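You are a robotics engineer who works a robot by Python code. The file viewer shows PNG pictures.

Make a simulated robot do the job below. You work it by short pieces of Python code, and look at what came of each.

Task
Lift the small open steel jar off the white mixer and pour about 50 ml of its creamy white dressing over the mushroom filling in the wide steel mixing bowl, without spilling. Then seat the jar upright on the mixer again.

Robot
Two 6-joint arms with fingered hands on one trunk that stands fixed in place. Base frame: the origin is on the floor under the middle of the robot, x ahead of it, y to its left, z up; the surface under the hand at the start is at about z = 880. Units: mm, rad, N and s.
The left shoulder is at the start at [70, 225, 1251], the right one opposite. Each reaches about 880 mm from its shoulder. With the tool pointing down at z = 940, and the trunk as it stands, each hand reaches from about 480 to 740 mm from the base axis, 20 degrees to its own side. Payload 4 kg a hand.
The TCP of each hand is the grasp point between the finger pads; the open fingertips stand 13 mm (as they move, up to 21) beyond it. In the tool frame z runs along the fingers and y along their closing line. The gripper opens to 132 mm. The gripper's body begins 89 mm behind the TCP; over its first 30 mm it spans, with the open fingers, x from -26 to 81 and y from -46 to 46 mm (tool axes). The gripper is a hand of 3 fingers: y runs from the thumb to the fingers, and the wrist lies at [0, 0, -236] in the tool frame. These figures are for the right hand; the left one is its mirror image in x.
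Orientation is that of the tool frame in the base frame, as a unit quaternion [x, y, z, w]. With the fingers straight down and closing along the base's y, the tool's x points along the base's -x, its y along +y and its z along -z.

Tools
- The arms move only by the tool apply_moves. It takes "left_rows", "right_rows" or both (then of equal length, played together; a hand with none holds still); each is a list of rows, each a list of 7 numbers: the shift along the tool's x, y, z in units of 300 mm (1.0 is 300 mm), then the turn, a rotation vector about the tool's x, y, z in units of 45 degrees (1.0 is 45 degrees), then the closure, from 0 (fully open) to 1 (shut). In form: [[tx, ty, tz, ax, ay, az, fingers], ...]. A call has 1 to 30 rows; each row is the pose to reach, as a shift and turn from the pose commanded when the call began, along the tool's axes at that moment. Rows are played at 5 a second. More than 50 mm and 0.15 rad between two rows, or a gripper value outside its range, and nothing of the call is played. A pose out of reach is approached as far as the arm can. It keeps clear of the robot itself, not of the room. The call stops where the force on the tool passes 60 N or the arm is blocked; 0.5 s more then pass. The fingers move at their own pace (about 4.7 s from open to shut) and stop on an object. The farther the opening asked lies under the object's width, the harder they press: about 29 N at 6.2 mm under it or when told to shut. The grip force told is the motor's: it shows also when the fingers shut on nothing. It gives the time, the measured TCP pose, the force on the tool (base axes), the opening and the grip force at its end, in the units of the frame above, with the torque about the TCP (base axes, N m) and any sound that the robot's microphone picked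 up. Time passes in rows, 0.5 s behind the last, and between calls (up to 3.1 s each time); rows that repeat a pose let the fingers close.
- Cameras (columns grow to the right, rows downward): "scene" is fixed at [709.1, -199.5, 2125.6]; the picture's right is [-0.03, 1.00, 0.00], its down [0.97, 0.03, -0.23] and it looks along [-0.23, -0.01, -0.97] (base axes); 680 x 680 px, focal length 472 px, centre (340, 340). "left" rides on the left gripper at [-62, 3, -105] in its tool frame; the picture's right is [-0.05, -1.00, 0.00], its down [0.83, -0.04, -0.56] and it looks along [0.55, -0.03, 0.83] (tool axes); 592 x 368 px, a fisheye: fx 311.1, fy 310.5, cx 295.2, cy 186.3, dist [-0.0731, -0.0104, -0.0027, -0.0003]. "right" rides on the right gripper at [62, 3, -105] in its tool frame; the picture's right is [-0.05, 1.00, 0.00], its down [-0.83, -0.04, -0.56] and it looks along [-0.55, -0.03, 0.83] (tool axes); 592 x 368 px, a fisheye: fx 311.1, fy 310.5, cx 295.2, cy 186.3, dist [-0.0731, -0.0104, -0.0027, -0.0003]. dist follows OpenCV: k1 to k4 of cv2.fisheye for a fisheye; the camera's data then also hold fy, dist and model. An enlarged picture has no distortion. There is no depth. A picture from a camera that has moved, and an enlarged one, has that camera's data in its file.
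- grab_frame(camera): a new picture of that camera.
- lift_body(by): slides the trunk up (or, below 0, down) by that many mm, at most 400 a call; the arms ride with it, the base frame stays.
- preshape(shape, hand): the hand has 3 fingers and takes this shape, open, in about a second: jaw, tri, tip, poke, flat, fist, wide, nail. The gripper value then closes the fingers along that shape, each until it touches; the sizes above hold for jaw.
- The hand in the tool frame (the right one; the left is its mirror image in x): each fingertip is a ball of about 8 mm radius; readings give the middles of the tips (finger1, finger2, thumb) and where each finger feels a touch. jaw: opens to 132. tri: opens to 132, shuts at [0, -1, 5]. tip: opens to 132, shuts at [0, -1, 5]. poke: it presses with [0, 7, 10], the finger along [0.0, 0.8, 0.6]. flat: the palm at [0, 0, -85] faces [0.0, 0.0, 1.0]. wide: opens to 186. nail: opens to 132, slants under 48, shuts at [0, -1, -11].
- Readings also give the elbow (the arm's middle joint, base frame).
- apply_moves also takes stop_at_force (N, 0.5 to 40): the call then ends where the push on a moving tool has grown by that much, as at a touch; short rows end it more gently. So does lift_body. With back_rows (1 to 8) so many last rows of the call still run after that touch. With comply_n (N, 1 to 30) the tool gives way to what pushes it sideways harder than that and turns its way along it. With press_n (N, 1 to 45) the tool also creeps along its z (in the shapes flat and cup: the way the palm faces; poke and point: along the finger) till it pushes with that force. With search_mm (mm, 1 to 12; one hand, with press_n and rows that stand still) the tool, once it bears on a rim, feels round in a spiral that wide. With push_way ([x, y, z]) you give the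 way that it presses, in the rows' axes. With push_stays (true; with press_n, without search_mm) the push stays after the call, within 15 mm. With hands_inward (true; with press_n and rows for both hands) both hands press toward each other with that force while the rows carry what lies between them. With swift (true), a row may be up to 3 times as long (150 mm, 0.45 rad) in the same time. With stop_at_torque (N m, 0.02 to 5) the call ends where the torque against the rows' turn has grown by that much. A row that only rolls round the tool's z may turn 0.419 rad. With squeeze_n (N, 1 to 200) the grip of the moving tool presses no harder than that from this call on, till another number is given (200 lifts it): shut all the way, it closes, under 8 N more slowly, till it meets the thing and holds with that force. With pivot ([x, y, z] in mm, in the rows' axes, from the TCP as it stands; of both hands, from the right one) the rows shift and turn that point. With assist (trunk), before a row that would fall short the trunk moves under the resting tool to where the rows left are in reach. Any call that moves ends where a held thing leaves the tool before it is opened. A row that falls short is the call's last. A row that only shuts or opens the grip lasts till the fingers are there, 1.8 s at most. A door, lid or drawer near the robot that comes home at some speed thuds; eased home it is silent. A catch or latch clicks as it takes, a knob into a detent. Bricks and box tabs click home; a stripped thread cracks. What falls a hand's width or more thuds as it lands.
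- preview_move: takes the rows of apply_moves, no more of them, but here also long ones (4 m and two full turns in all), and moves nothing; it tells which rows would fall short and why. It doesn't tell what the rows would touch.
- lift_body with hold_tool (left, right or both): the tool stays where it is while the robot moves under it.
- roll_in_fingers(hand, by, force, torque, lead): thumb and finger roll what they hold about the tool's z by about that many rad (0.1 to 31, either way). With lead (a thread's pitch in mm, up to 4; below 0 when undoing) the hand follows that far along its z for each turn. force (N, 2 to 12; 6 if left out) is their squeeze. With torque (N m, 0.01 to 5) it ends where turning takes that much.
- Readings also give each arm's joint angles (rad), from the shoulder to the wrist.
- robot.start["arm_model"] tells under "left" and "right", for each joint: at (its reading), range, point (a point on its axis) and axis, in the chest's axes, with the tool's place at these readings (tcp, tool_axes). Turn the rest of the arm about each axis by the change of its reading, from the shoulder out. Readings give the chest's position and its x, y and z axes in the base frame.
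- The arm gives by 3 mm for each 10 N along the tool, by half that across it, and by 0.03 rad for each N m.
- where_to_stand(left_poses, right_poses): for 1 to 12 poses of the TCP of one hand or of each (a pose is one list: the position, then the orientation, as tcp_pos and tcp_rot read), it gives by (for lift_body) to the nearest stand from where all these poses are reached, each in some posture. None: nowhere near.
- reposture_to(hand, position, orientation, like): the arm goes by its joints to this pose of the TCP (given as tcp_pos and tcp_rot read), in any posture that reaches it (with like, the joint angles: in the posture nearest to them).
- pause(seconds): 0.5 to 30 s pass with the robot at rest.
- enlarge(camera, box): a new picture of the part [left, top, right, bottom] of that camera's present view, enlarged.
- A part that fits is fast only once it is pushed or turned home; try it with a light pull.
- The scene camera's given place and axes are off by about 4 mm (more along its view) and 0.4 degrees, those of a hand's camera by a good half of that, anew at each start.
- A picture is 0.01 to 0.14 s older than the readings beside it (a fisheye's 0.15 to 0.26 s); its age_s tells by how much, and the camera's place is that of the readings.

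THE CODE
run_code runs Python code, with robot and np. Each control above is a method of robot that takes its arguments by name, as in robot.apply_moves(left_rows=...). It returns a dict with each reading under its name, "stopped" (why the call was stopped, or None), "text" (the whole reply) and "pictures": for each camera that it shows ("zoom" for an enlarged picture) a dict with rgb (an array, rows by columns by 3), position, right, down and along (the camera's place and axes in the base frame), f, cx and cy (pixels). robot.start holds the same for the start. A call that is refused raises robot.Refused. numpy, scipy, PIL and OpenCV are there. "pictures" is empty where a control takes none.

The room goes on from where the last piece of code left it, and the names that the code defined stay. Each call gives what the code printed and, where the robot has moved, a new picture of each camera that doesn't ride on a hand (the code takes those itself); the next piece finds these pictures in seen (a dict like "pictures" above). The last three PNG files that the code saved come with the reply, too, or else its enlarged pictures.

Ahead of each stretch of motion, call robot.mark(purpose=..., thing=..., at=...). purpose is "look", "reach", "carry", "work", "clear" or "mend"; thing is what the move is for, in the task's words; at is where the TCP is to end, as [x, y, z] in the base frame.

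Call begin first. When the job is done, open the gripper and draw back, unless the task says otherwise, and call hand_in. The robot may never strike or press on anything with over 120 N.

Request:
begin()

```text
The code runs in /workdir/runs/start0.
t: 0.0
left_tcp_pos: [547.7, 225.6, 1378.4]
left_tcp_rot: [0.0, 1.0, 0.0, 0.0]
left_contact_force: [0.0, -0.8, 0.2]
left_torque: [-0.01, -0.01, -0.02]
left_opening: 132.0
left_grip_force: 0.0
left_shape: jaw
left_fingertips: [[-12.4, 73.7, 5.0], [11.6, 73.9, 5.2], [0.4, -75.2, 4.5]]
left_joint angles: [2.791, 0.0, 0.0, 1.058, 0.0, -1.717, 1.571]
left_elbow: [210.9, 223.9, 1544.4]
right_tcp_pos: [547.3, -224.7, 1240.9]
right_tcp_rot: [0.0, 1.0, 0.0, -0.002]
right_contact_force: [-0.9, 0.1, 0.2]
right_torque: [-0.02, 0.01, 0.02]
right_opening: 131.9
right_grip_force: 0.1
right_shape: jaw
right_fingertips: [[12.0, 74.6, 5.2], [-12.0, 73.8, 4.5], [0.0, -74.4, 4.4]]
right_joint angles: [2.803, 0.0, 0.0, 1.51, 0.0, -1.276, -1.571]
right_elbow: [206.4, -224.5, 1545.1]
trunk travel left (down, up): [-784.0, 56.0]
chest position: [23.8, -0.4, 1249.5]
chest axes: [[0.9998, 0.0, -0.0191], [0.0, 1.0, 0.0], [0.0191, 0.0, 0.9998]]
at 0 s; pictures: scene
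```

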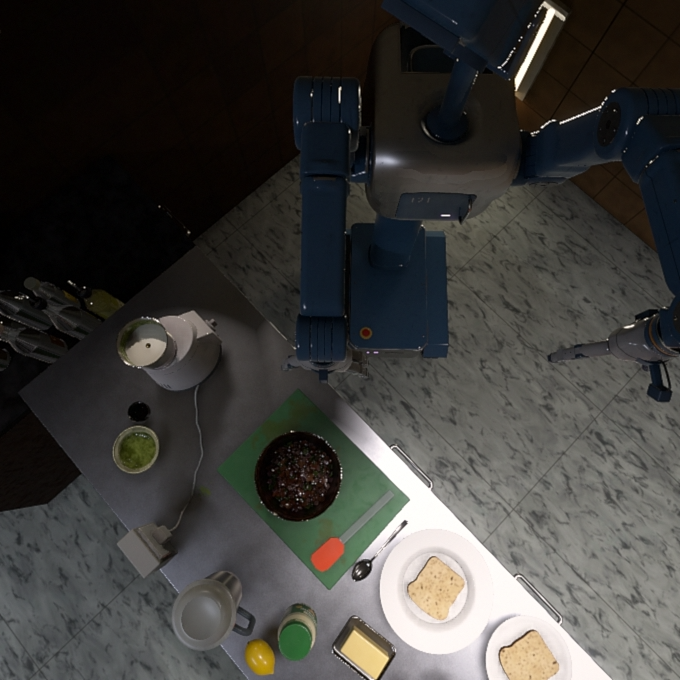

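```python
from PIL import Image
import cv2
print(robot.start.keys())
print(robot.start['arm_model'])
sc=robot.start['pictures']['scene']
print({k:v for k,v in sc.items() if k!='rgb'})
def save(p,name):
    Image.fromarray(np.asarray(p['rgb']).astype(np.uint8)).save(name)
z1=robot.enlarge(camera='scene',box=[100,280,240,420])['pictures']['zoom']; save(z1,'z1.png')
print({k:v for k,v in z1.items() if k!='rgb'}, z1['rgb'].shape)
z2=robot.enlarge(camera='scene',box=[230,410,370,550])['pictures']['zoom']; save(z2,'z2.png')
r0=robot.grab_frame(camera='right')['pictures']['right']; save(r0,'r0.png')
print({k:v for k,v in r0.items() if k!='rgb'})
```

```text
dict_keys(['stopped', 'text', 't', 'left_tcp_pos', 'left_tcp_rot', 'left_contact_force', 'left_torque', 'left_opening', 'left_grip_force', 'left_shape', 'left_fingertips', 'left_joint angles', 'left_elbow', 'right_tcp_pos', 'right_tcp_rot', 'right_contact_force', 'right_torque', 'right_opening', 'right_grip_force', 'right_shape', 'right_fingertips', 'right_joint angles', 'right_elbow', 'trunk travel left (down, up)', 'chest position', 'chest axes', 'pictures', 'arm_model'])
{'left': {'at': [2.79165, 0.0, 0.0, 1.05732, 0.0, -1.71688, 1.5708], 'range': [[-1.15192, 2.96706], [-0.40143, 2.56563], [0.0, 0.0], [0.03491, 2.51327], [-2.86234, 2.86234], [-2.00713, 2.00713], [-3.00197, 3.00197]], 'point': [[46.0, 155.0, 1.3], [46.0, 225.0, 1.3], [77.5, 225.0, 92.9], [179.2, 225.0, 296.7], [273.6, 225.0, 344.6], [485.9, 225.0, 383.8], [487.9, 225.0, 328.8]], 'axis': [[0.0, -1.0, 0.0], [-0.9458, 0.0, 0.3249], [0.0, 0.0, 0.0], [0.0, 1.0, -0.0001], [-0.9834, 0.0, -0.1815], [0.0, -1.0, 0.0], [-0.0365, 0.0, 0.9993]], 'slides': [False, False, False, False, False, False, False], 'tcp': [494.5, 225.0, 147.6], 'tool_axes': [[-0.9993, 0.0, -0.0365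], [0.0, 1.0, 0.0], [0.0365, 0.0, -0.9993]]}, 'right': {'at': [2.8037, 0.0, 0.0, 1.51041, 0.0, -1.27549, -1.5708], 'range': [[-1.15192, 2.96706], [-0.40143, 2.56563], [0.0, 0.0], [0.03491, 2.51327], [-2.86234, 2.86234], [-2.00713, 2.00713], [-3.00197, 3.00197]], 'point': [[46.0, -155.0, 1.3], [46.0, -225.0, 1.3], [76.4, -225.0, 93.2], [175.6, -225.0, 298.3], [281.5, -225.0, 301.3], [490.2, -225.0, 246.2], [492.2, -225.0, 191.2]], 'axis': [[0.0, -1.0, 0.0], [0.9496, 0.0, -0.3134], [0.0, 0.0, 0.0], [0.0, 1.0, 0.0], [0.9668, 0.0, -0.2555], [0.0, -1.0, 0.0], [0.0369, 0.0, -0.9993]], 'slides': [False, False, False, False, False, False, False], 'tcp': [498.9, -225.0, 10.0], 'tool_axes': [[-0.9993, 0.0, -0.0369], [0.0, 1.0, 0.0], [0.0369, 0.0, -0.9993]]}}
{'position': array([ 709.1, -199.5, 2125.6]), 'right': array([-0.0265,  0.9996,  0.    ]), 'down': array([ 0.9718,  0.0258, -0.2345]), 'along': array([-0.2344, -0.0062, -0.9721]), 'f': 471.9, 'cx': 340.0, 'cy': 340.0, 'age_s': 0.1}
{'position': array([ 709.1, -199.5, 2125.6]), 'right': array([-0.0265,  0.9996,  0.    ]), 'down': array([ 0.9718,  0.0258, -0.2345]), 'along': array([-0.2344, -0.0062, -0.9721]), 'f': 2292.1, 'cx': 1165.7, 'cy': 291.4, 'age_s': 0.1} (680, 680, 3)
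{'position': array([ 485.7, -221.7, 1346. ]), 'right': array([ 5.210e-02,  9.986e-01, -7.000e-04]), 'down': array([ 0.8306, -0.0429,  0.5552]), 'along': array([ 0.5544, -0.0295, -0.8317]), 'f': 311.1, 'cx': 295.2, 'cy': 186.3, 'fy': 310.5, 'dist': array([-0.0731, -0.0104, -0.0027, -0.0003]), 'model': 'fisheye', 'age_s': 0.184}
at 0 s; pictures: z1.png, z2.png, r0.png
```

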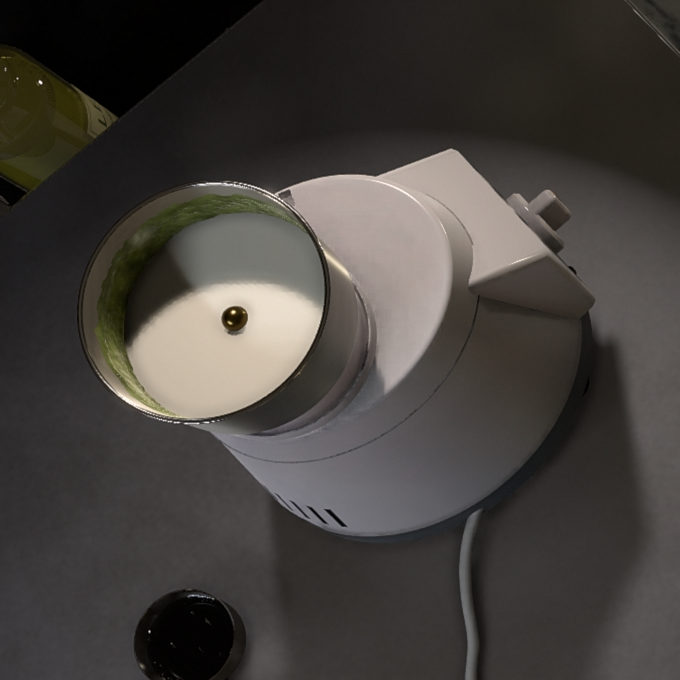

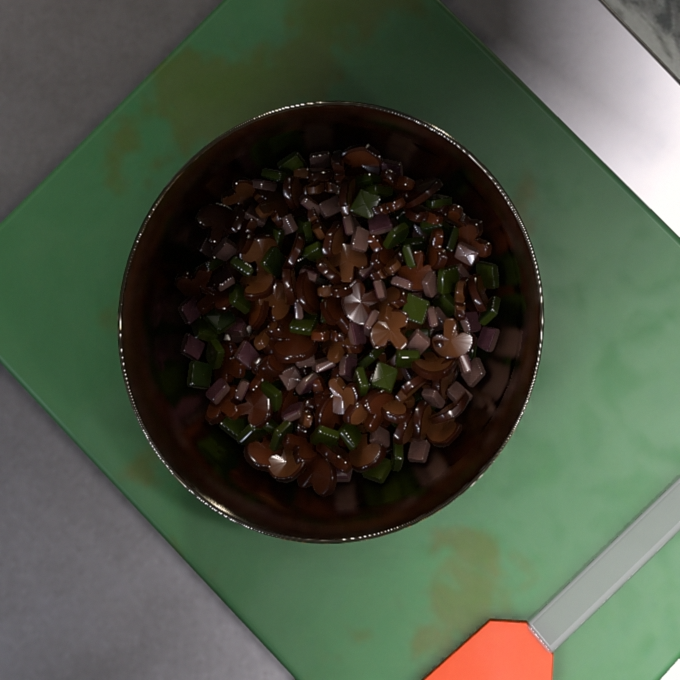

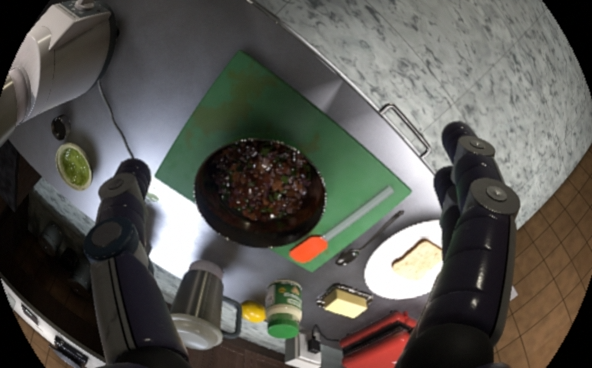

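```python
l0=robot.grab_frame(camera='left')['pictures']['left']; save(l0,'l0.png')
print({k:v for k,v in l0.items() if k!='rgb'})
z3=robot.enlarge(camera='right',box=[0,0,160,160])['pictures']['zoom']; save(z3,'z3.png')
print({k:v for k,v in z3.items() if k!='rgb'}, z3['rgb'].shape)
z4=robot.enlarge(camera='right',box=[140,30,430,290])['pictures']['zoom']; save(z4,'z4.png')
print({k:v for k,v in z4.items() if k!='rgb'}, z4['rgb'].shape)
```

```text
{'position': array([ 611.1,  227.6, 1483.7]), 'right': array([ 5.200e-02, -9.987e-01,  2.000e-04]), 'down': array([-0.8295, -0.0431,  0.5568]), 'along': array([-0.5561, -0.0291, -0.8306]), 'f': 311.1, 'cx': 295.2, 'cy': 186.3, 'fy': 310.5, 'dist': array([-0.0731, -0.0104, -0.0027, -0.0003]), 'model': 'fisheye', 'age_s': 0.217}
{'position': array([ 485.7, -221.7, 1346. ]), 'right': array([ 5.210e-02,  9.986e-01, -7.000e-04]), 'down': array([ 0.8306, -0.0429,  0.5552]), 'along': array([ 0.5544, -0.0295, -0.8317]), 'f': 288.5, 'cx': 618.5, 'cy': 618.5, 'age_s': 0.184} (592, 592, 3)
{'position': array([ 485.7, -221.7, 1346. ]), 'right': array([ 5.210e-02,  9.986e-01, -7.000e-04]), 'down': array([ 0.8306, -0.0429,  0.5552]), 'along': array([ 0.5544, -0.0295, -0.8317]), 'f': 500.5, 'cx': 322.3, 'cy': 359.4, 'age_s': 0.184} (592, 592, 3)
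at 0 s; pictures: l0.png, z3.png, z4.png
```

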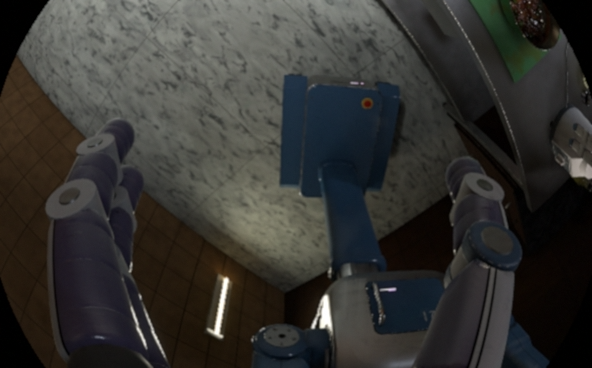

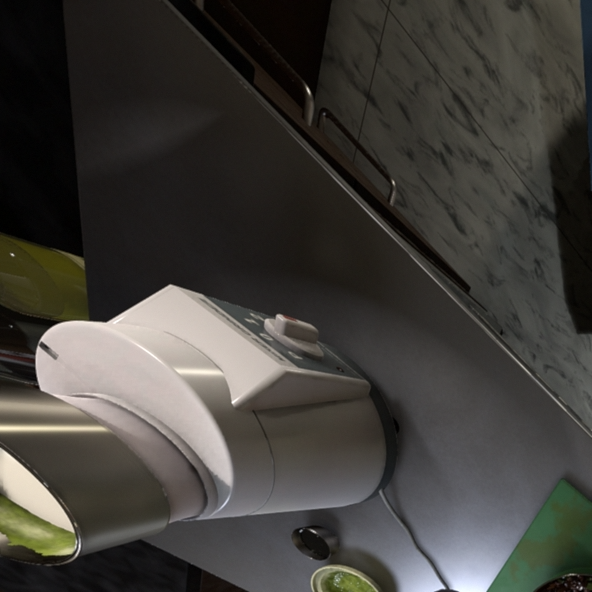

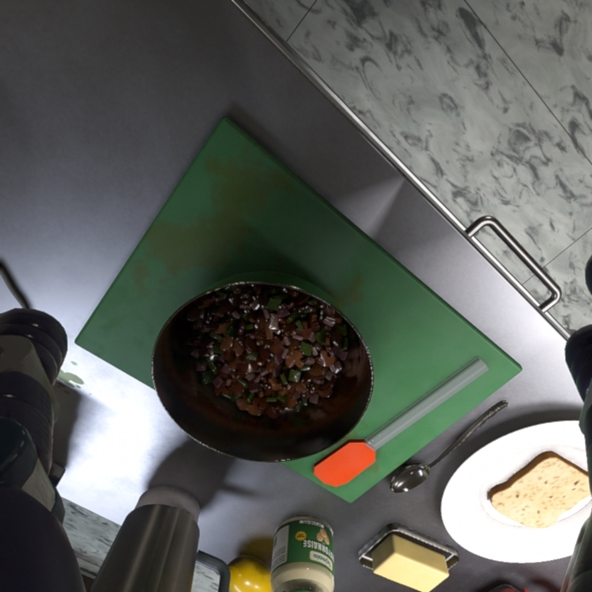

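```python
from scipy.spatial.transform import Rotation as Rot
from scipy.optimize import least_squares
def ray(p,u,v):
    if p.get('model')=='fisheye':
        K=np.array([[p['f'],0,p['cx']],[0,p['fy'],p['cy']],[0,0,1.]])
        xd=(u-p['cx'])/p['f']; yd=(v-p['cy'])/p['fy']; rd=np.hypot(xd,yd); th=rd; k=p['dist']
        for _ in range(30):
            f=th*(1+k[0]*th**2+k[1]*th**4+k[2]*th**6+k[3]*th**8)-rd
            df=1+3*k[0]*th**2+5*k[1]*th**4+7*k[2]*th**6+9*k[3]*th**8
            th-=f/df
        d=np.array([xd/rd*np.sin(th),yd/rd*np.sin(th),np.cos(th)])
    else:
        d=np.array([(u-p['cx'])/p['f'],(v-p['cy'])/p['f'],1.])
    w=d[0]*np.array(p['right'])+d[1]*np.array(p['down'])+d[2]*np.array(p['along'])
    return np.array(p['position'],float),w/np.linalg.norm(w)
def proj(p,X):
    X=np.atleast_2d(X)-p['position']
    x=X@p['right'];y=X@p['down'];z=X@p['along']
    if p.get('model')=='fisheye':
        r=np.hypot(x,y); th=np.arctan2(r,z);k=p['dist']
        td=th*(1+k[0]*th**2+k[1]*th**4+k[2]*th**6+k[3]*th**8)
        return np.c_[p['cx']+p['f']*td*x/r,p['cy']+p['fy']*td*y/r]
    return np.c_[p['cx']+p['f']*x/z,p['cy']+p['f']*y/z]
def onz(p,u,v,z):
    o,d=ray(p,u,v); return o+d*(z-o[2])/d[2]
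def tri(*obs):
    A=np.zeros((3,3));b=np.zeros(3);rs=[]
    for p,u,v in obs:
        o,d=ray(p,u,v);M=np.eye(3)-np.outer(d,d);A+=M;b+=M@o;rs.append((o,M))
    X=np.linalg.solve(A,b)
    return X,[round(float(np.linalg.norm(M@(X-o))),1) for o,M in rs]
def fitcircle(obs,x0):
    def res(x):
        out=[]
        for p,pts in obs:
            for u,v in pts:
                P=onz(p,u,v,x[2]); out.append(np.hypot(P[0]-x[0],P[1]-x[1])-x[3])
        return out
    s=least_squares(res,x0); return s.x,np.round(s.fun,1)
np.set_printoptions(precision=3,suppress=True,linewidth=150)
print('board corners',tri((sc,299,389),(z4,227,116)),tri((sc,410,500),(z4,522,369)),tri((sc,219,469),(z4,75,342)),tri((sc,329,589),(z4,351,503)))
bowl=fitcircle([(z2,[(330,101),(119,325),(544,320),(335,543),(215,507),(470,160)]),(z4,[(153,370),(373,375),(255,282),(265,461)])],[740,-310,960,110]);print(bowl)
jar=fitcircle([(z1,[(220,182),(79,310),(329,285),(185,423),(130,406),(280,198)]),(z3,[(0,446),(45,482),(79,545),(50,564),(0,557),(70,515)])],[460,-640,1150,55]);print(jar)
print('mark',tri((z1,286,196),(z3,48,351)),'corner',tri((z1,455,150),(z3,172,286)),tri((z1,473,287),(z3,235,404)),tri((z1,594,300),(z3,369,382)))
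z5=robot.enlarge(camera='right',box=[0,40,100,150])['pictures']['zoom']; save(z5,'z5.png')
z6=robot.enlarge(camera='left',box=[500,90,592,200])['pictures']['zoom']; save(z6,'z6.png')
z7=robot.enlarge(camera='scene',box=[0,200,260,460])['pictures']['zoom']
Image.fromarray((255*(z7['rgb']/255.)**0.55).astype(np.uint8)).save('z7.png')
```

```text
board corners (array([ 545.168, -310.185,  872.333]), [3.1, 3.1]) (array([815.078, -19.764, 889.736]), [2.7, 2.7]) (array([ 755.103, -504.09 ,  886.751]), [1.0, 1.0]) (array([1022.995, -214.325,  892.11 ]), [3.1, 3.1])
(array([ 762.412, -294.72 ,  965.258,  102.896]), array([ 2.1,  2.6, -1.5, -0.7, -0.3, -2.9, -3. ,  3. ,  0.3,  0.4]))
(array([ 491.227, -622.388, 1157.044,   54.443]), array([-0.3,  0.1, -0.9, -0.9, -0.7,  0.2, -0.5,  1.7, -0.3, -0.4,  1.6,  0.4]))
mark (array([ 418.795, -629.362, 1067.1  ]), [0.8, 0.8]) corner (array([ 375.745, -569.392, 1010.798]), [0.2, 0.2]) (array([ 454.316, -542.828, 1044.293]), [0.8, 0.8]) (array([ 425.558, -522.592,  894.887]), [0.0, 0.0])
at 0 s; pictures: z5.png, z6.png, z7.png
```

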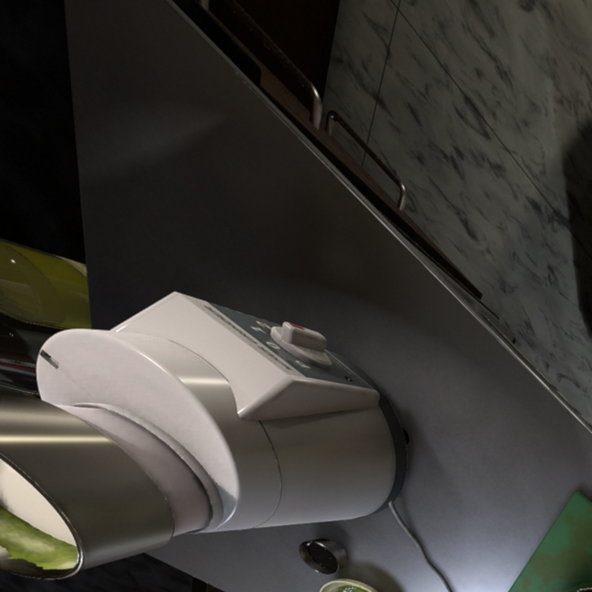

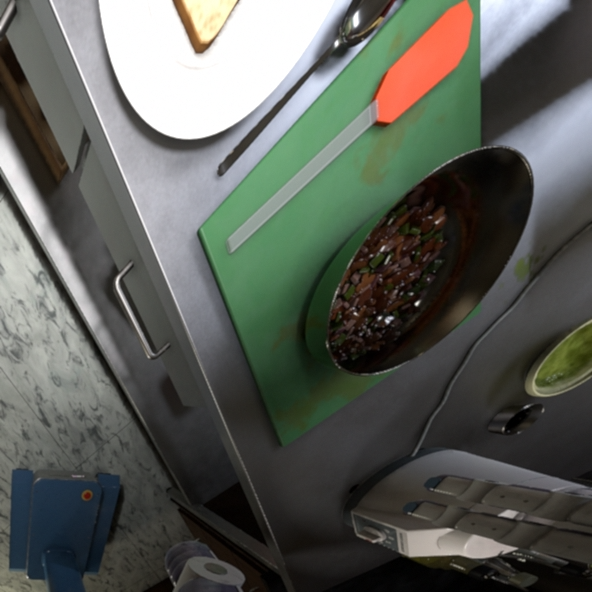

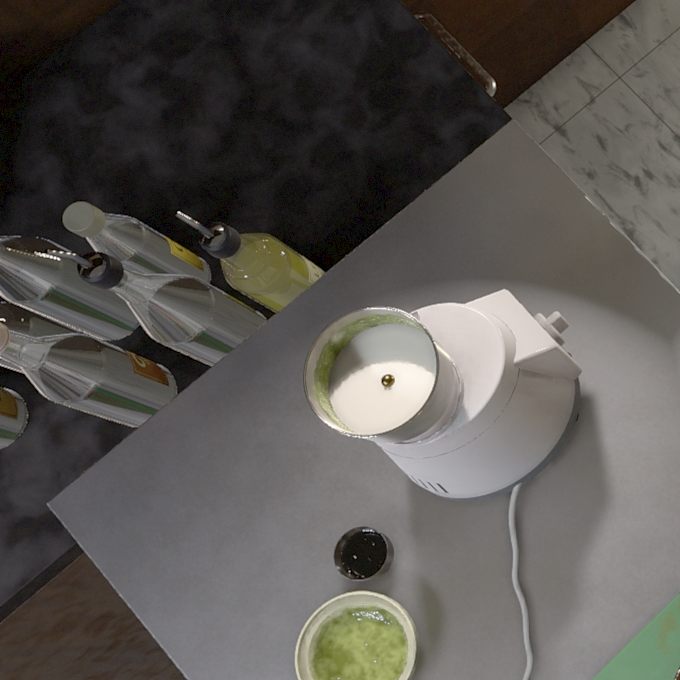

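```python
zj=robot.enlarge(camera='scene',box=[112,300,200,388])['pictures']['zoom']
def bright(p,name,g=0.6,scale=1.5,crop=None):
    im=Image.fromarray((255*(np.asarray(p['rgb'])/255.)**g).astype(np.uint8))
    if crop: im=im.crop(crop)
    im=im.resize((int(im.width*scale),int(im.height*scale)),Image.LANCZOS); im.save(name)
bright(zj,'zj.png')
AM=robot.start['arm_model']['right']
def fk(q,st,full=False):
    Rm=np.eye(3);t=np.zeros(3);pts=[]
    for i in range(7):
        p=np.array(AM['point'][i]);a=np.array(AM['axis'][i])
        pts.append(Rm@p+t)
        if np.linalg.norm(a)<0.5: continue
        Ri=Rot.from_rotvec(a/np.linalg.norm(a)*(q[i]-AM['at'][i])).as_matrix()
        t=Rm@(p-Ri@p)+t; Rm=Rm@Ri
    C=np.array(st['chest axes']).T;c=np.array(st['chest position'])
    P=C@(Rm@np.array(AM['tcp'])+t)+c
    Rt=C@Rm@np.array(AM['tool_axes']).T
    if full: return P,Rt,[C@x+c for x in pts]
    return P,Rt
st=robot.start
print(fk(st['right_joint angles'],st,True))
idx=[0,1,3,4,5,6]
rng=np.array(AM['range'])
def ik(P,Rt,q0,st):
    def res(x):
        q=np.zeros(7);q[idx]=x;p,r=fk(q,st)
        return np.r_[(p-P)/200,Rot.from_matrix(r@Rt.T).as_rotvec()]
    x0=np.clip(np.array(q0)[idx],rng[idx,0]+1e-4,rng[idx,1]-1e-4)
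    s=least_squares(res,x0,bounds=(rng[idx,0],rng[idx,1]))
    q=np.zeros(7);q[idx]=s.x
    return q,np.linalg.norm(s.fun)
def Rside(az,pitch=0,roll=0):
    # tool z at azimuth az (deg), pitched down by pitch; tool x up
    a=np.radians(az);p=np.radians(pitch)
    z=np.array([np.cos(a)*np.cos(p),np.sin(a)*np.cos(p),-np.sin(p)])
    x=np.array([np.cos(a)*np.sin(p),np.sin(a)*np.sin(p),np.cos(p)])
    return np.c_[x,np.cross(z,x),z]@Rot.from_rotvec([0,0,np.radians(roll)]).as_matrix()
def allik(P,Rt,st,n=25):
    rs=np.random.RandomState(0);sol=[]
    for _ in range(n):
        q,e=ik(P,Rt,rs.uniform(rng[:,0],rng[:,1]),st)
        if e<1e-3 and not any(np.abs(q-s).max()<0.05 for s in sol): sol.append(q)
    return sol
for az in [-90,-75,-60,-45,-30,-15]:
  for pt in [0,15]:
    print(az,pt)
    for s in allik(np.array([491,-622,1122.]),Rside(az,pt),st): print('   ',s,fk(s,st,True)[2][3])
```

```text
(array([ 522.791, -225.4  , 1249.78 ]), array([[-1.   , -0.   ,  0.017],
       [-0.   ,  1.   , -0.   ],
       [-0.017, -0.   , -1.   ]]), [array([  69.816, -155.4  , 1249.921]), array([  69.816, -225.4  , 1249.921]), array([ 102.029, -225.4  , 1341.2  ]), array([ 205.269, -225.4  , 1544.292]), array([ 311.205, -225.4  , 1545.238]), array([ 518.794, -225.4  , 1486.102]), array([ 519.699, -225.4  , 1431.074])])
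-90 0
    [2.19  0.538 0.    1.696 1.036 1.635 1.059] [ 312.816 -390.67  1386.446]
    [ 2.19   0.538  0.     1.696 -2.105 -1.635 -2.083] [ 312.827 -390.715 1386.373]
-90 15
    [2.368 0.599 0.    1.741 1.138 1.459 0.913] [ 277.452 -407.29  1419.644]
    [ 2.368  0.599  0.     1.741 -2.003 -1.458 -2.229] [ 277.476 -407.326 1419.576]
-75 0
    [2.321 0.762 0.    1.915 0.608 1.676 1.035] [ 261.041 -448.183 1387.048]
    [ 2.32   0.762  0.     1.915 -2.534 -1.676 -2.106] [ 261.087 -448.176 1386.995]
-75 15
    [2.536 0.861 0.    1.953 0.725 1.49  0.824] [ 214.053 -470.208 1405.704]
    [ 2.536  0.861  0.     1.953 -2.416 -1.49  -2.317] [ 214.115 -470.191 1405.673]
-60 0
    [ 2.574  1.291  0.     2.061 -0.019  1.626  0.625] [ 143.061 -535.49  1308.949]
    [ 2.911  1.851  0.     2.061 -0.357  1.518  0.075] [  78.599 -535.481 1156.232]
-60 15
-45 0
-45 15
-30 0
-30 15
-15 0
-15 15
at 0 s; pictures: zj.png
```

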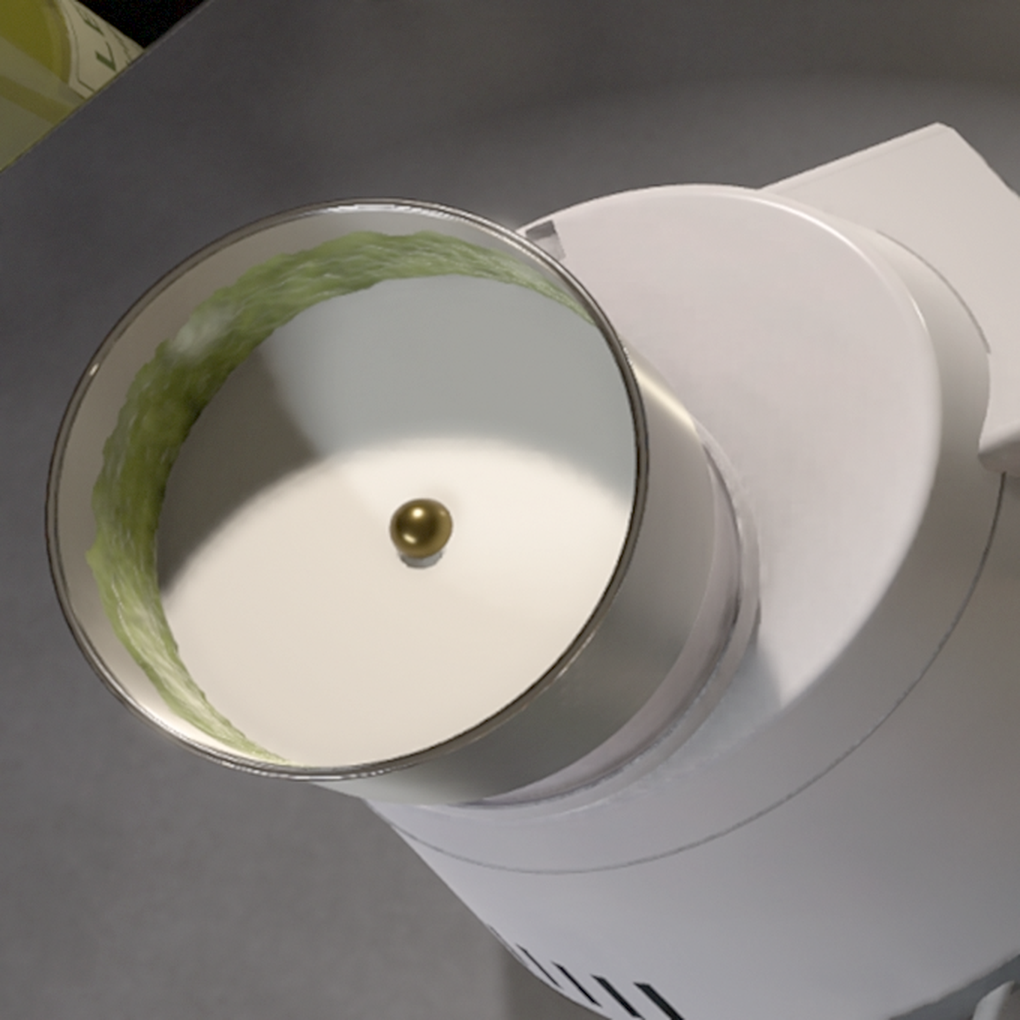

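```python
from PIL import ImageDraw
S=lambda L:[((u+.5)/1.5-.5,(v+.5)/1.5-.5) for u,v in L]
rim_j=S([(375,198),(46,520),(649,455),(310,781),(517,232),(625,345),(150,285),(130,717),(520,708),(610,608),(80,372),(70,635),(250,220),(430,759)])
rim_3=[(0,446),(45,482),(79,545),(50,564),(0,557),(70,515)]
jar=fitcircle([(zj,rim_j),(z3,rim_3)],[491,-622,1157,54]);print(jar)
def fit_at_z(p,pts,z):
    P=np.array([onz(p,u,v,z) for u,v in pts])
    s=least_squares(lambda x:np.hypot(P[:,0]-x[0],P[:,1]-x[1])-x[2],[P[:,0].mean(),P[:,1].mean(),50]);return s.x,np.round(s.fun,1)
print(fit_at_z(zj,rim_j,jar[0][2]))
def fit_coax(obs,c,x0):
    def res(x):
        return [np.linalg.norm(onz(p,u,v,x[0])[:2]-c)-x[1] for p,pts in obs for u,v in pts]
    s=least_squares(res,x0);return s.x,np.round(s.fun,1)
c=fit_at_z(zj,rim_j,jar[0][2])[0][:2]
liq=S([(440,276),(350,291),(260,344),(200,414),(165,490),(157,560),(170,635),(205,700),(250,742),(530,288),(575,309)])
print('liq',fit_coax([(zj,liq)],c,[1120,48]))
bot_j=S([(706,470),(716,530),(700,620),(660,690),(590,755),(520,788)])
print('steel bottom',fit_coax([(zj,bot_j),(z3,[(168,520),(160,492),(130,455),(95,422)])],c,[1090,45]))
print('ring',fit_coax([(zj,S([(735,470),(758,540),(758,620),(720,700),(650,770),(560,810),(480,818)]))],c,[1070,50]))
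top_j=S([(560,210),(690,184),(800,203),(880,262),(925,340),(941,430),(920,540),(860,640),(780,715)])
top_3=[(36,362),(50,330),(90,321),(150,350),(200,405),(232,470),(225,505)]
print('top',fitcircle([(zj,top_j),(z3,top_3)],[470,-610,1067,70]))
o,d=ray(zj,*S([(421,528)])[0]); t=np.dot(c-o[:2],d[:2])/np.dot(d[:2],d[:2]);print('nut',o+t*d)
bright(z3,'z3b.png',crop=(0,270,300,592),scale=3)
```

```text
(array([ 490.65 , -623.43 , 1156.722,   54.982]), array([-0.5, -0.6, -0.1, -0.4, -0.1,  0.2,  0. ,  0.2, -0.7, -0.1,  0.2, -0.2,  0.2, -0.7, -0.8,  1.6, -0. , -0.3,  1.4,  0.6]))
(array([ 490.438, -623.508,   54.801]), array([-0.5, -0.5,  0.1, -0.1, -0. ,  0.3, -0. ,  0.5, -0.4,  0.2,  0.3,  0.1,  0.2, -0.3]))
liq (array([1121.634,   49.6  ]), array([-0.4,  0. , -0.1, -0.2,  0.2,  0.1,  0.2,  0.4,  0.2, -0.2, -0.2]))
steel bottom (array([1107.574,   50.563]), array([-1. , -0.3,  0.3,  0.3,  0.1, -0.3,  1.5,  0.3, -1.5,  0.6]))
ring (array([1069.396,   46.135]), array([-0.3, -0.2,  0.6, -0. , -0.2, -0.2,  0.4]))
top (array([ 464.629, -604.273, 1065.473,   59.367]), array([-1.8, -0.5,  1.4,  1.4,  0.4, -0.5, -1.6, -1.9, -0.3, -0.6, -2.2,  2.3,  3.8, -2.8, -2.4,  5.3]))
nut [ 490.603 -623.593 1122.041]
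at 0 s; pictures: z3b.png
```

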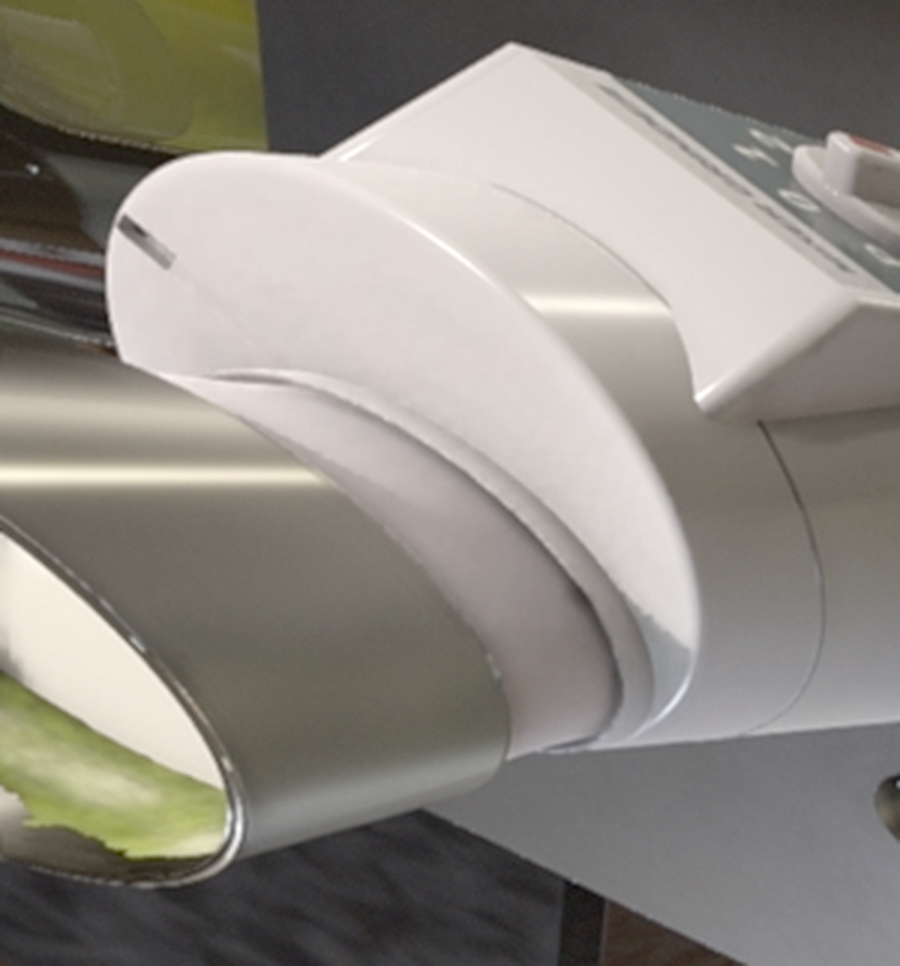

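```python
def fixst(st):
    C=np.array(st['chest axes']).T;c=np.array(st['chest position'])
    P,Rt=fk(st['right_joint angles'],st)
    Rm=Rot.from_quat(st['right_tcp_rot']).as_matrix();D=Rot.from_matrix(Rm@Rt.T).as_matrix()
    return {'chest axes':(D@C).T,'chest position':D@(c-P)+np.array(st['right_tcp_pos'])}
S0=fixst(robot.start);print(S0)
q0=np.array(robot.start['right_joint angles'])
P0=np.array(robot.start['right_tcp_pos']);R0=Rot.from_quat(robot.start['right_tcp_rot']).as_matrix()
for dz in [0,-100,56]:
  Sx=dict(S0);Sx['chest position']=S0['chest position']+[0,0,dz]
  print('trunk',dz)
  for az in [-100,-90,-80,-70,-60]:
    Rg=Rside(az)
    for nm,P in [('grasp',np.array([491,-623,1130.])),('pre',np.array([491,-623,1135.])-110*Rg[:,2])]:
        print(az,nm,[s for s in allik(P,Rg,Sx,10)])
  for az in [-60,-45,-30,-15]:
    print(az,'bowl0',allik(np.array([762,-295,1060.])-60*Rside(az)[:,2],Rside(az),Sx,10))
    print(az,'bowl60',allik(np.array([762,-295,1050.])-60*Rside(az)[:,2],Rside(az,60),Sx,10))
```

```text
{'chest axes': array([[ 0.999, -0.   , -0.04 ],
       [ 0.   ,  1.   , -0.   ],
       [ 0.04 , -0.   ,  0.999]]), 'chest position': array([  48.458,    0.4  , 1251.102])}
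trunk 0
-100 grasp [array([2.199, 0.518, 0.   , 1.628, 1.203, 1.691, 1.024]), array([ 2.199,  0.518,  0.   ,  1.627, -1.939, -1.69 , -2.117])]
-100 pre [array([2.178, 0.179, 0.   , 1.668, 1.547, 1.67 , 1.089]), array([ 2.178,  0.179,  0.   ,  1.668, -1.595, -1.67 , -2.052])]
-90 grasp [array([2.284, 0.617, 0.   , 1.8  , 0.966, 1.702, 1.066]), array([ 2.284,  0.617,  0.   ,  1.799, -2.176, -1.702, -2.076])]
-90 pre [array([2.269, 0.216, 0.   , 1.92 , 1.367, 1.644, 1.235]), array([ 2.269,  0.216,  0.   ,  1.92 , -1.775, -1.644, -1.907])]
-80 grasp [array([2.376, 0.783, 0.   , 1.944, 0.67 , 1.742, 1.024]), array([ 2.376,  0.783,  0.   ,  1.944, -2.472, -1.742, -2.118])]
-80 pre [array([2.341, 0.329, 0.   , 2.139, 1.118, 1.707, 1.338]), array([ 2.341,  0.329,  0.   ,  2.139, -2.024, -1.707, -1.804])]
-70 grasp [array([2.514, 1.077, 0.   , 2.059, 0.272, 1.766, 0.811])]
-70 pre [array([2.413, 0.607, 0.   , 2.323, 0.738, 1.89 , 1.275]), array([ 2.413,  0.607,  0.   ,  2.323, -2.404, -1.89 , -1.867])]
-60 grasp []
-60 pre []
-60 bowl0 [array([ 1.794, -0.377,  0.   ,  1.052,  1.501,  1.415,  0.875]), array([ 1.793, -0.377,  0.   ,  1.051, -1.641, -1.415, -2.267])]
-60 bowl60 [array([ 2.123, -0.166,  0.   ,  1.046,  2.627,  0.916, -0.082])]
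-45 bowl0 [array([ 1.961, -0.371,  0.   ,  1.469,  1.217,  1.277,  1.206]), array([ 1.96 , -0.37 ,  0.   ,  1.469, -1.924, -1.277, -1.936])]
-45 bowl60 [array([ 2.252, -0.129,  0.   ,  1.308,  2.591,  0.654, -0.273]), array([ 2.252, -0.129,  0.   ,  1.308, -0.55 , -0.654,  2.868])]
-30 bowl0 [array([ 2.034, -0.263,  0.   ,  1.736,  0.791,  1.305,  1.464]), array([ 2.034, -0.262,  0.   ,  1.735, -2.351, -1.305, -1.677])]
-30 bowl60 [array([ 2.332, -0.049,  0.   ,  1.477, -0.579, -0.447,  2.615]), array([ 2.332, -0.049,  0.   ,  1.477,  2.563,  0.448, -0.527])]
-15 bowl0 [array([ 2.058, -0.025,  0.   ,  1.879,  0.288,  1.416,  1.537]), array([ 2.058, -0.025,  0.   ,  1.878, -2.854, -1.416, -1.605])]
-15 bowl60 [array([ 2.377,  0.068,  0.   ,  1.566, -0.506, -0.309,  2.218]), array([ 2.377,  0.068,  0.   ,  1.566,  2.635,  0.309, -0.923])]
trunk -100
-100 grasp [array([2.465, 0.558, 0.   , 1.696, 1.144, 1.757, 0.82 ]), array([ 2.465,  0.558,  0.   ,  1.696, -1.998, -1.757, -2.322])]
-100 pre [array([2.424, 0.191, 0.   , 1.731, 1.52 , 1.709, 0.908]), array([ 2.424,  0.191,  0.   ,  1.731, -1.622, -1.709, -2.234])]
-90 grasp [array([2.579, 0.677, 0.   , 1.868, 0.915, 1.755, 0.818]), array([ 2.579,  0.677,  0.   ,  1.868, -2.227, -1.755, -2.324])]
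-90 pre [array([2.547, 0.235, 0.   , 1.984, 1.354, 1.665, 1.019]), array([ 2.547,  0.236,  0.   ,  1.984, -1.788, -1.665, -2.123])]
-80 grasp [array([2.717, 0.887, 0.   , 2.014, 0.614, 1.779, 0.705]), array([ 2.716,  0.887,  0.   ,  2.014, -2.527, -1.778, -2.436])]
-80 pre [array([2.665, 0.371, 0.   , 2.208, 1.111, 1.707, 1.074]), array([ 2.664,  0.371,  0.   ,  2.208, -2.031, -1.707, -2.067])]
-70 grasp []
-70 pre [array([2.812, 0.733, 0.   , 2.4  , 0.71 , 1.887, 0.903]), array([ 2.812,  0.733,  0.   ,  2.4  , -2.432, -1.887, -2.239])]
-60 grasp []
-60 pre []
-60 bowl0 []
-60 bowl60 [array([ 2.258, -0.161,  0.   ,  0.974,  2.707,  1.088, -0.216]), array([ 2.258, -0.16 ,  0.   ,  0.974, -0.435, -1.088,  2.926])]
-45 bowl0 []
-45 bowl60 [array([ 2.405, -0.124,  0.   ,  1.249,  2.719,  0.832, -0.445]), array([ 2.405, -0.124,  0.   ,  1.249, -0.423, -0.831,  2.697])]
-30 bowl0 [array([ 2.324, -0.308,  0.   ,  1.872,  0.831,  1.142,  1.42 ]), array([ 2.324, -0.308,  0.   ,  1.872, -2.311, -1.142, -1.721])]
-30 bowl60 [array([ 2.497, -0.047,  0.   ,  1.422,  2.745,  0.639, -0.74 ]), array([ 2.497, -0.047,  0.   ,  1.423, -0.396, -0.639,  2.402])]
-15 bowl0 [array([ 2.356, -0.03 ,  0.   ,  2.017,  0.298,  1.26 ,  1.499]), array([ 2.356, -0.03 ,  0.   ,  2.017, -2.844, -1.26 , -1.643])]
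-15 bowl60 [array([ 2.549,  0.065,  0.   ,  1.512,  2.821,  0.521, -1.122]), array([ 2.549,  0.065,  0.   ,  1.512, -0.321, -0.521,  2.02 ])]
trunk 56
-100 grasp [array([2.033, 0.477, 0.   , 1.546, 1.25 , 1.637, 1.112]), array([ 2.033,  0.477,  0.   ,  1.546, -1.892, -1.637, -2.03 ])]
-100 pre [array([2.027, 0.166, 0.   , 1.589, 1.565, 1.644, 1.16 ]), array([ 2.026,  0.166,  0.   ,  1.589, -1.577, -1.644, -1.981])]
-90 grasp [array([2.105, 0.559, 0.   , 1.719, 1.017, 1.649, 1.184]), array([ 2.104,  0.559,  0.   ,  1.719, -2.125, -1.649, -1.958])]
-90 pre [array([2.104, 0.196, 0.   , 1.841, 1.382, 1.623, 1.324]), array([ 2.104,  0.196,  0.   ,  1.841, -1.76 , -1.623, -1.818])]
-80 grasp [array([2.172, 0.69 , 0.   , 1.863, 0.737, 1.693, 1.193]), array([ 2.172,  0.69 ,  0.   ,  1.862, -2.405, -1.692, -1.949])]
-80 pre [array([2.156, 0.288, 0.   , 2.056, 1.139, 1.685, 1.454]), array([ 2.155,  0.289,  0.   ,  2.056, -2.003, -1.685, -1.688])]
-70 grasp [array([2.255, 0.899, 0.   , 1.976, 0.388, 1.734, 1.09 ]), array([ 2.255,  0.899,  0.   ,  1.976, -2.753, -1.734, -2.051])]
-70 pre [array([2.193, 0.503, 0.   , 2.233, 0.797, 1.853, 1.463]), array([ 2.193,  0.503,  0.   ,  2.233, -2.345, -1.852, -1.679])]
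-60 grasp [array([ 2.428,  1.291,  0.   ,  2.055, -0.084,  1.673,  0.764]), array([ 2.768,  1.851,  0.   ,  2.054,  2.702, -1.524, -2.918])]
-60 pre [array([ 2.738,  2.151,  0.   ,  2.363, -0.709,  1.687, -0.067])]
-60 bowl0 [array([ 1.611, -0.348,  0.   ,  0.883,  1.44 ,  1.452,  0.874]), array([ 1.61 , -0.347,  0.   ,  0.883, -1.702, -1.452, -2.268])]
-60 bowl60 [array([ 2.018, -0.165,  0.   ,  1.028,  2.571,  0.849, -0.008])]
-45 bowl0 [array([ 1.792, -0.335,  0.   ,  1.343,  1.17 ,  1.337,  1.217]), array([ 1.791, -0.335,  0.   ,  1.343, -1.972, -1.337, -1.925])]
-45 bowl60 [array([ 2.142, -0.127,  0.   ,  1.294,  2.496,  0.583, -0.162]), array([ 2.141, -0.127,  0.   ,  1.294, -0.646, -0.583,  2.979])]
-30 bowl0 [array([ 1.866, -0.233,  0.   ,  1.617,  0.765,  1.367,  1.464]), array([ 1.866, -0.232,  0.   ,  1.617, -2.376, -1.367, -1.678])]
-30 bowl60 [array([ 2.217, -0.049,  0.   ,  1.464,  2.408,  0.37 , -0.359]), array([ 2.217, -0.049,  0.   ,  1.464, -0.733, -0.37 ,  2.783])]
-15 bowl0 [array([ 1.889, -0.022,  0.   ,  1.76 ,  0.284,  1.465,  1.547]), array([ 1.889, -0.022,  0.   ,  1.76 , -2.858, -1.465, -1.595])]
-15 bowl60 [array([ 2.258,  0.068,  0.   ,  1.553, -0.705, -0.217,  2.425]), array([ 2.258,  0.067,  0.   ,  1.552,  2.437,  0.217, -0.717])]
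at 0 s; pictures: none, as the robot has not moved
```

```python
def pourpose(az,phi,th,lip,Rr=54.,hh=27.):
    # jar axis = tool x; pour heading az-phi (phi to the right); lip is world point
    Rg=Rside(az);a=np.radians(az-phi);d=np.array([np.cos(a),np.sin(a),0]);ax=np.cross([0,0,1],d)
    T=Rot.from_rotvec(ax*np.radians(th)).as_matrix()
    return np.array(lip)-T@(d*Rr+[0,0,hh]),T@Rg
for az in [-60,-50,-40,-30]:
  for phi in [0,20,35,50]:
    q=np.array([2,-.3,0,1.5,-2,-1.3,-1.9]);Q=[];E=[]
    for th in range(0,66,5):
        a=np.radians(az-phi)
        P,Rt=pourpose(az,phi,th,[762-10*np.cos(a),-295-10*np.sin(a),1090-min(th,35)*1.8])
        q,e=ik(P,Rt,q,S0);Q.append(q);E.append(e)
    Q=np.array(Q);print(az,phi,'err',round(max(E),3),Q[0][idx],Q[7][idx],Q[-1][idx])
```

```text
-60 0 err 0.202 [ 1.805 -0.387  1.063 -1.63  -1.416 -2.266] [ 2.061 -0.343  1.187 -1.065 -0.935 -2.623] [ 2.206 -0.192  1.213 -0.61  -0.785 -3.002]
-60 20 err 0.0 [ 1.727 -0.371  0.893 -1.645 -1.425 -2.366] [ 2.012 -0.341  1.115 -1.142 -0.929 -2.399] [ 2.207 -0.137  1.178 -0.513 -0.675 -2.915]
-60 35 err 0.0 [ 1.655 -0.35   0.741 -1.665 -1.422 -2.451] [ 1.941 -0.336  1.028 -1.249 -0.973 -2.223] [ 2.211 -0.181  1.272 -0.87  -0.535 -2.336]
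-60 50 err 0.0 [ 1.565 -0.326  0.556 -1.688 -1.41  -2.551] [ 1.831 -0.324  0.889 -1.373 -1.063 -2.087] [ 2.144 -0.239  1.267 -1.304 -0.615 -1.714]
-50 0 err 0.239 [ 1.93  -0.393  1.364 -1.798 -1.304 -2.04 ] [ 2.175 -0.339  1.437 -1.273 -0.723 -2.493] [ 2.296 -0.176  1.431 -0.771 -0.56  -3.002]
-50 20 err 0.033 [ 1.882 -0.387  1.244 -1.788 -1.303 -2.12 ] [ 2.136 -0.343  1.383 -1.36  -0.721 -2.238] [ 2.285 -0.116  1.352 -0.565 -0.493 -3.002]
-50 35 err 0.0 [ 1.839 -0.371  1.143 -1.792 -1.299 -2.183] [ 2.075 -0.344  1.318 -1.471 -0.776 -2.029] [ 2.283 -0.142  1.425 -0.994 -0.354 -2.363]
-50 50 err 0.0 [ 1.791 -0.348  1.038 -1.803 -1.289 -2.246] [ 1.983 -0.337  1.217 -1.584 -0.88  -1.862] [ 2.226 -0.208  1.45  -1.635 -0.454 -1.503]
-40 0 err 0.252 [ 2.006 -0.361  1.588 -2.043 -1.265 -1.831] [ 2.253 -0.301  1.63  -1.625 -0.577 -2.273] [ 2.359 -0.124  1.583 -0.979 -0.381 -3.002]
-40 20 err 0.086 [ 1.976 -0.372  1.494 -2.012 -1.246 -1.898] [ 2.22  -0.314  1.588 -1.724 -0.582 -1.988] [ 2.347 -0.079  1.515 -0.728 -0.304 -3.002]
-40 35 err 0.0 [ 1.946 -0.365  1.412 -2.003 -1.232 -1.953] [ 2.165 -0.322  1.536 -1.825 -0.651 -1.768] [ 2.334 -0.08   1.539 -1.186 -0.199 -2.353]
-40 50 err 0.0 [ 1.911 -0.347  1.326 -2.004 -1.217 -2.008] [ 2.083 -0.324  1.455 -1.902 -0.771 -1.605] [ 2.285 -0.148  1.588 -2.136 -0.364 -1.167]
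-30 0 err 0.251 [ 2.047 -0.275  1.753 -2.342 -1.304 -1.67 ] [ 2.303 -0.215  1.774 -2.096 -0.526 -1.997] [ 2.398 -0.05   1.675 -1.207 -0.261 -3.002]
-30 20 err 0.118 [ 2.03  -0.31   1.681 -2.294 -1.266 -1.712] [ 2.275 -0.239  1.743 -2.2   -0.543 -1.691] [ 2.389 -0.009  1.627 -0.936 -0.155 -3.002]
-30 35 err 0.0 [ 2.01  -0.318  1.613 -2.273 -1.239 -1.755] [ 2.224 -0.258  1.703 -2.267 -0.624 -1.483] [ 2.369  0.005  1.614 -1.533 -0.072 -2.217]
-30 50 err 0.0 [ 1.985 -0.311  1.539 -2.264 -1.212 -1.802] [ 2.148 -0.273  1.636 -2.291 -0.75  -1.346] [ 2.324 -0.057  1.684 -2.699 -0.347 -0.813]
at 0 s; pictures: none, as the robot has not moved
```

```python
def intool(p,u,v,xp,P,Rt):
    o,d=ray(p,u,v);o=Rt.T@(o-P);d=Rt.T@d;return o+d*(xp-o[0])/d[0]
for nm,u,v,xp in [('f pip',494,195,22),('f dip',477,146,21),('f tip',458,136,12),('t',106,240,11),('t2',117,186,10),('t tip',135,173,0)]:
    print(nm,intool(r0,u,v,xp,P0,R0))
from scipy.spatial.transform import Slerp
cmd={'P':P0.copy(),'R':R0.copy()}
def mkrows(poses,g):
    rows=[]
    for i,(P,Rt) in enumerate(poses):
        gi=g[i] if hasattr(g,'__len__') else g
        rows.append([float(x) for x in np.r_[cmd['R'].T@(P-cmd['P'])/300,Rot.from_matrix(cmd['R'].T@Rt).as_rotvec()/(np.pi/4),gi]])
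    return rows
def ease(n):
    t=np.arange(1,n+1)/n;return 0.5-0.5*np.cos(np.pi*t)
def line(P1,R1,n):
    sl=Slerp([0,1],Rot.from_matrix([cmd['R'],R1]))
    return [(cmd['P']+(np.array(P1)-cmd['P'])*s,sl(min(s,1)).as_matrix()) for s in ease(n)]
def show(r):
    for k in r:
        if k.startswith('right') or k in('t','stopped','chest position') or 'sound' in k: print(k,r[k])
def go(poses,g,**kw):
    global last
    r=robot.apply_moves(right_rows=mkrows(poses,g),**kw);last=r
    if r['stopped'] is None: cmd['P'],cmd['R']=poses[-1][0].copy(),poses[-1][1].copy()
    else: cmd['P'],cmd['R']=np.array(r['right_tcp_pos']),Rot.from_quat(r['right_tcp_rot']).as_matrix()
    return r
Rg=Rside(-90)
path=line([491,-490,1150],Rg,24)
q=q0
for P,Rt in path[::2]+path[-1:]:
    q,e=ik(P,Rt,q,S0);print(P,q[idx],round(e,3))
print(robot.preview_move(right_rows=mkrows(path,0))['text'])
```

```text
f pip [ 22.     50.714 -53.071]
f dip [ 21.     61.776 -24.324]
f tip [12.    69.509  2.511]
t [ 11.    -54.052 -52.438]
t2 [ 10.    -66.349 -22.164]
t tip [  0.    -74.335   4.094]
[ 547.059 -225.835 1240.511] [ 2.8   -0.     1.506 -0.005 -1.281 -1.575] 0.0
[ 545.157 -234.797 1237.44 ] [ 2.774 -0.003  1.48  -0.046 -1.322 -1.604] 0.0
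[ 541.483 -252.112 1231.508] [ 2.726 -0.01   1.438 -0.125 -1.39  -1.663] 0.0
[ 536.287 -276.598 1223.118] [ 2.665 -0.022  1.4   -0.241 -1.463 -1.749] 0.0
[ 529.923 -306.587 1212.843] [ 2.602 -0.04   1.393 -0.39  -1.514 -1.85 ] 0.0
[ 522.824 -340.036 1201.382] [ 2.546 -0.058  1.433 -0.569 -1.526 -1.943] 0.0
[ 515.476 -374.664 1189.518] [ 2.499 -0.069  1.52  -0.77  -1.506 -2.003] 0.0
[ 508.377 -408.113 1178.057] [ 2.455 -0.064  1.635 -0.989 -1.48  -2.014] 0.0
[ 502.013 -438.102 1167.782] [ 2.41  -0.033  1.751 -1.215 -1.48  -1.987] 0.0
[ 496.817 -462.588 1159.392] [ 2.366  0.02   1.846 -1.424 -1.516 -1.95 ] 0.0
[ 493.143 -479.903 1153.46 ] [ 2.331  0.079  1.91  -1.586 -1.571 -1.925] 0.0
[ 491.241 -488.865 1150.389] [ 2.311  0.119  1.941 -1.675 -1.61  -1.917] 0.0
[ 491. -490. 1150.] [ 2.309  0.124  1.945 -1.686 -1.616 -1.917] 0.0
every row is in reach
right fingertips at the last pose, as now bent (base frame): [[415.0, -495.0, 1161.0], [415.0, -495.0, 1137.0], [564.0, -494.0, 1150.0]]
at 0 s; pictures: scene
```

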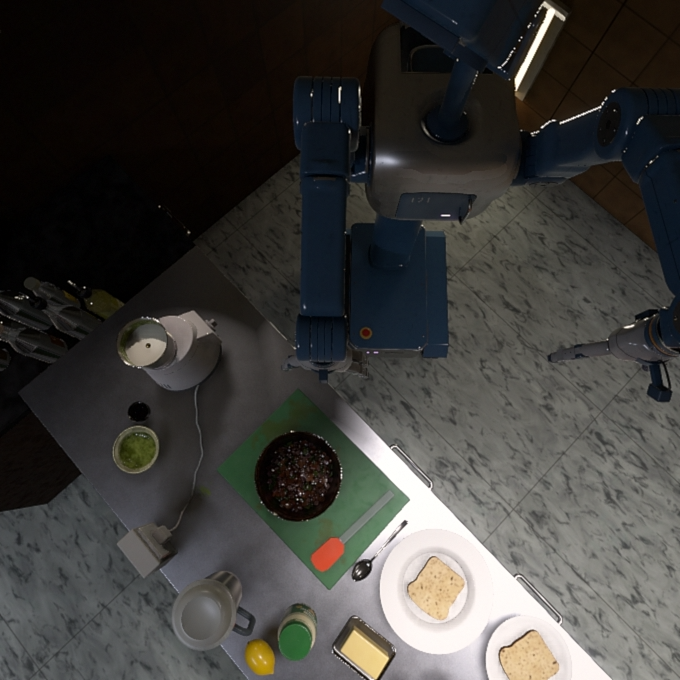

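```python
robot.mark(purpose='reach',thing='small open steel jar',at=[491,-623,1130])
path=line([491,-490,1140],Rg,24)
r=go(path,0);show(r)
r1=robot.grab_frame(camera='right')['pictures']['right']; bright(r1,'r1.png',g=0.8,scale=2)
r1z=robot.enlarge(camera='right',box=[180,20,420,260])['pictures']['zoom']; bright(r1z,'r1z.png',g=0.8,scale=2)
```

```text
stopped None
t 5.8
right_tcp_pos [489.3, -489.2, 1140.0]
right_tcp_rot [-0.5, 0.502, -0.501, -0.497]
right_contact_force [0.6, -0.4, -0.7]
right_torque [-0.01, 0.01, 0.02]
right_opening 132.0
right_grip_force 0.0
right_shape jaw
right_fingertips [[12.0, 74.6, 5.2], [-12.0, 73.8, 4.5], [0.0, -74.4, 4.4]]
right_joint angles [2.286, 0.12, 0.0, 1.944, -1.686, -1.611, -1.89]
right_elbow [331.0, -264.9, 1441.3]
right joints allow a turn about the tool's z of [4.887, -1.047]
chest position [23.3, -0.4, 1249.5]
at 6 s; pictures: scene, r1.png, r1z.png
```

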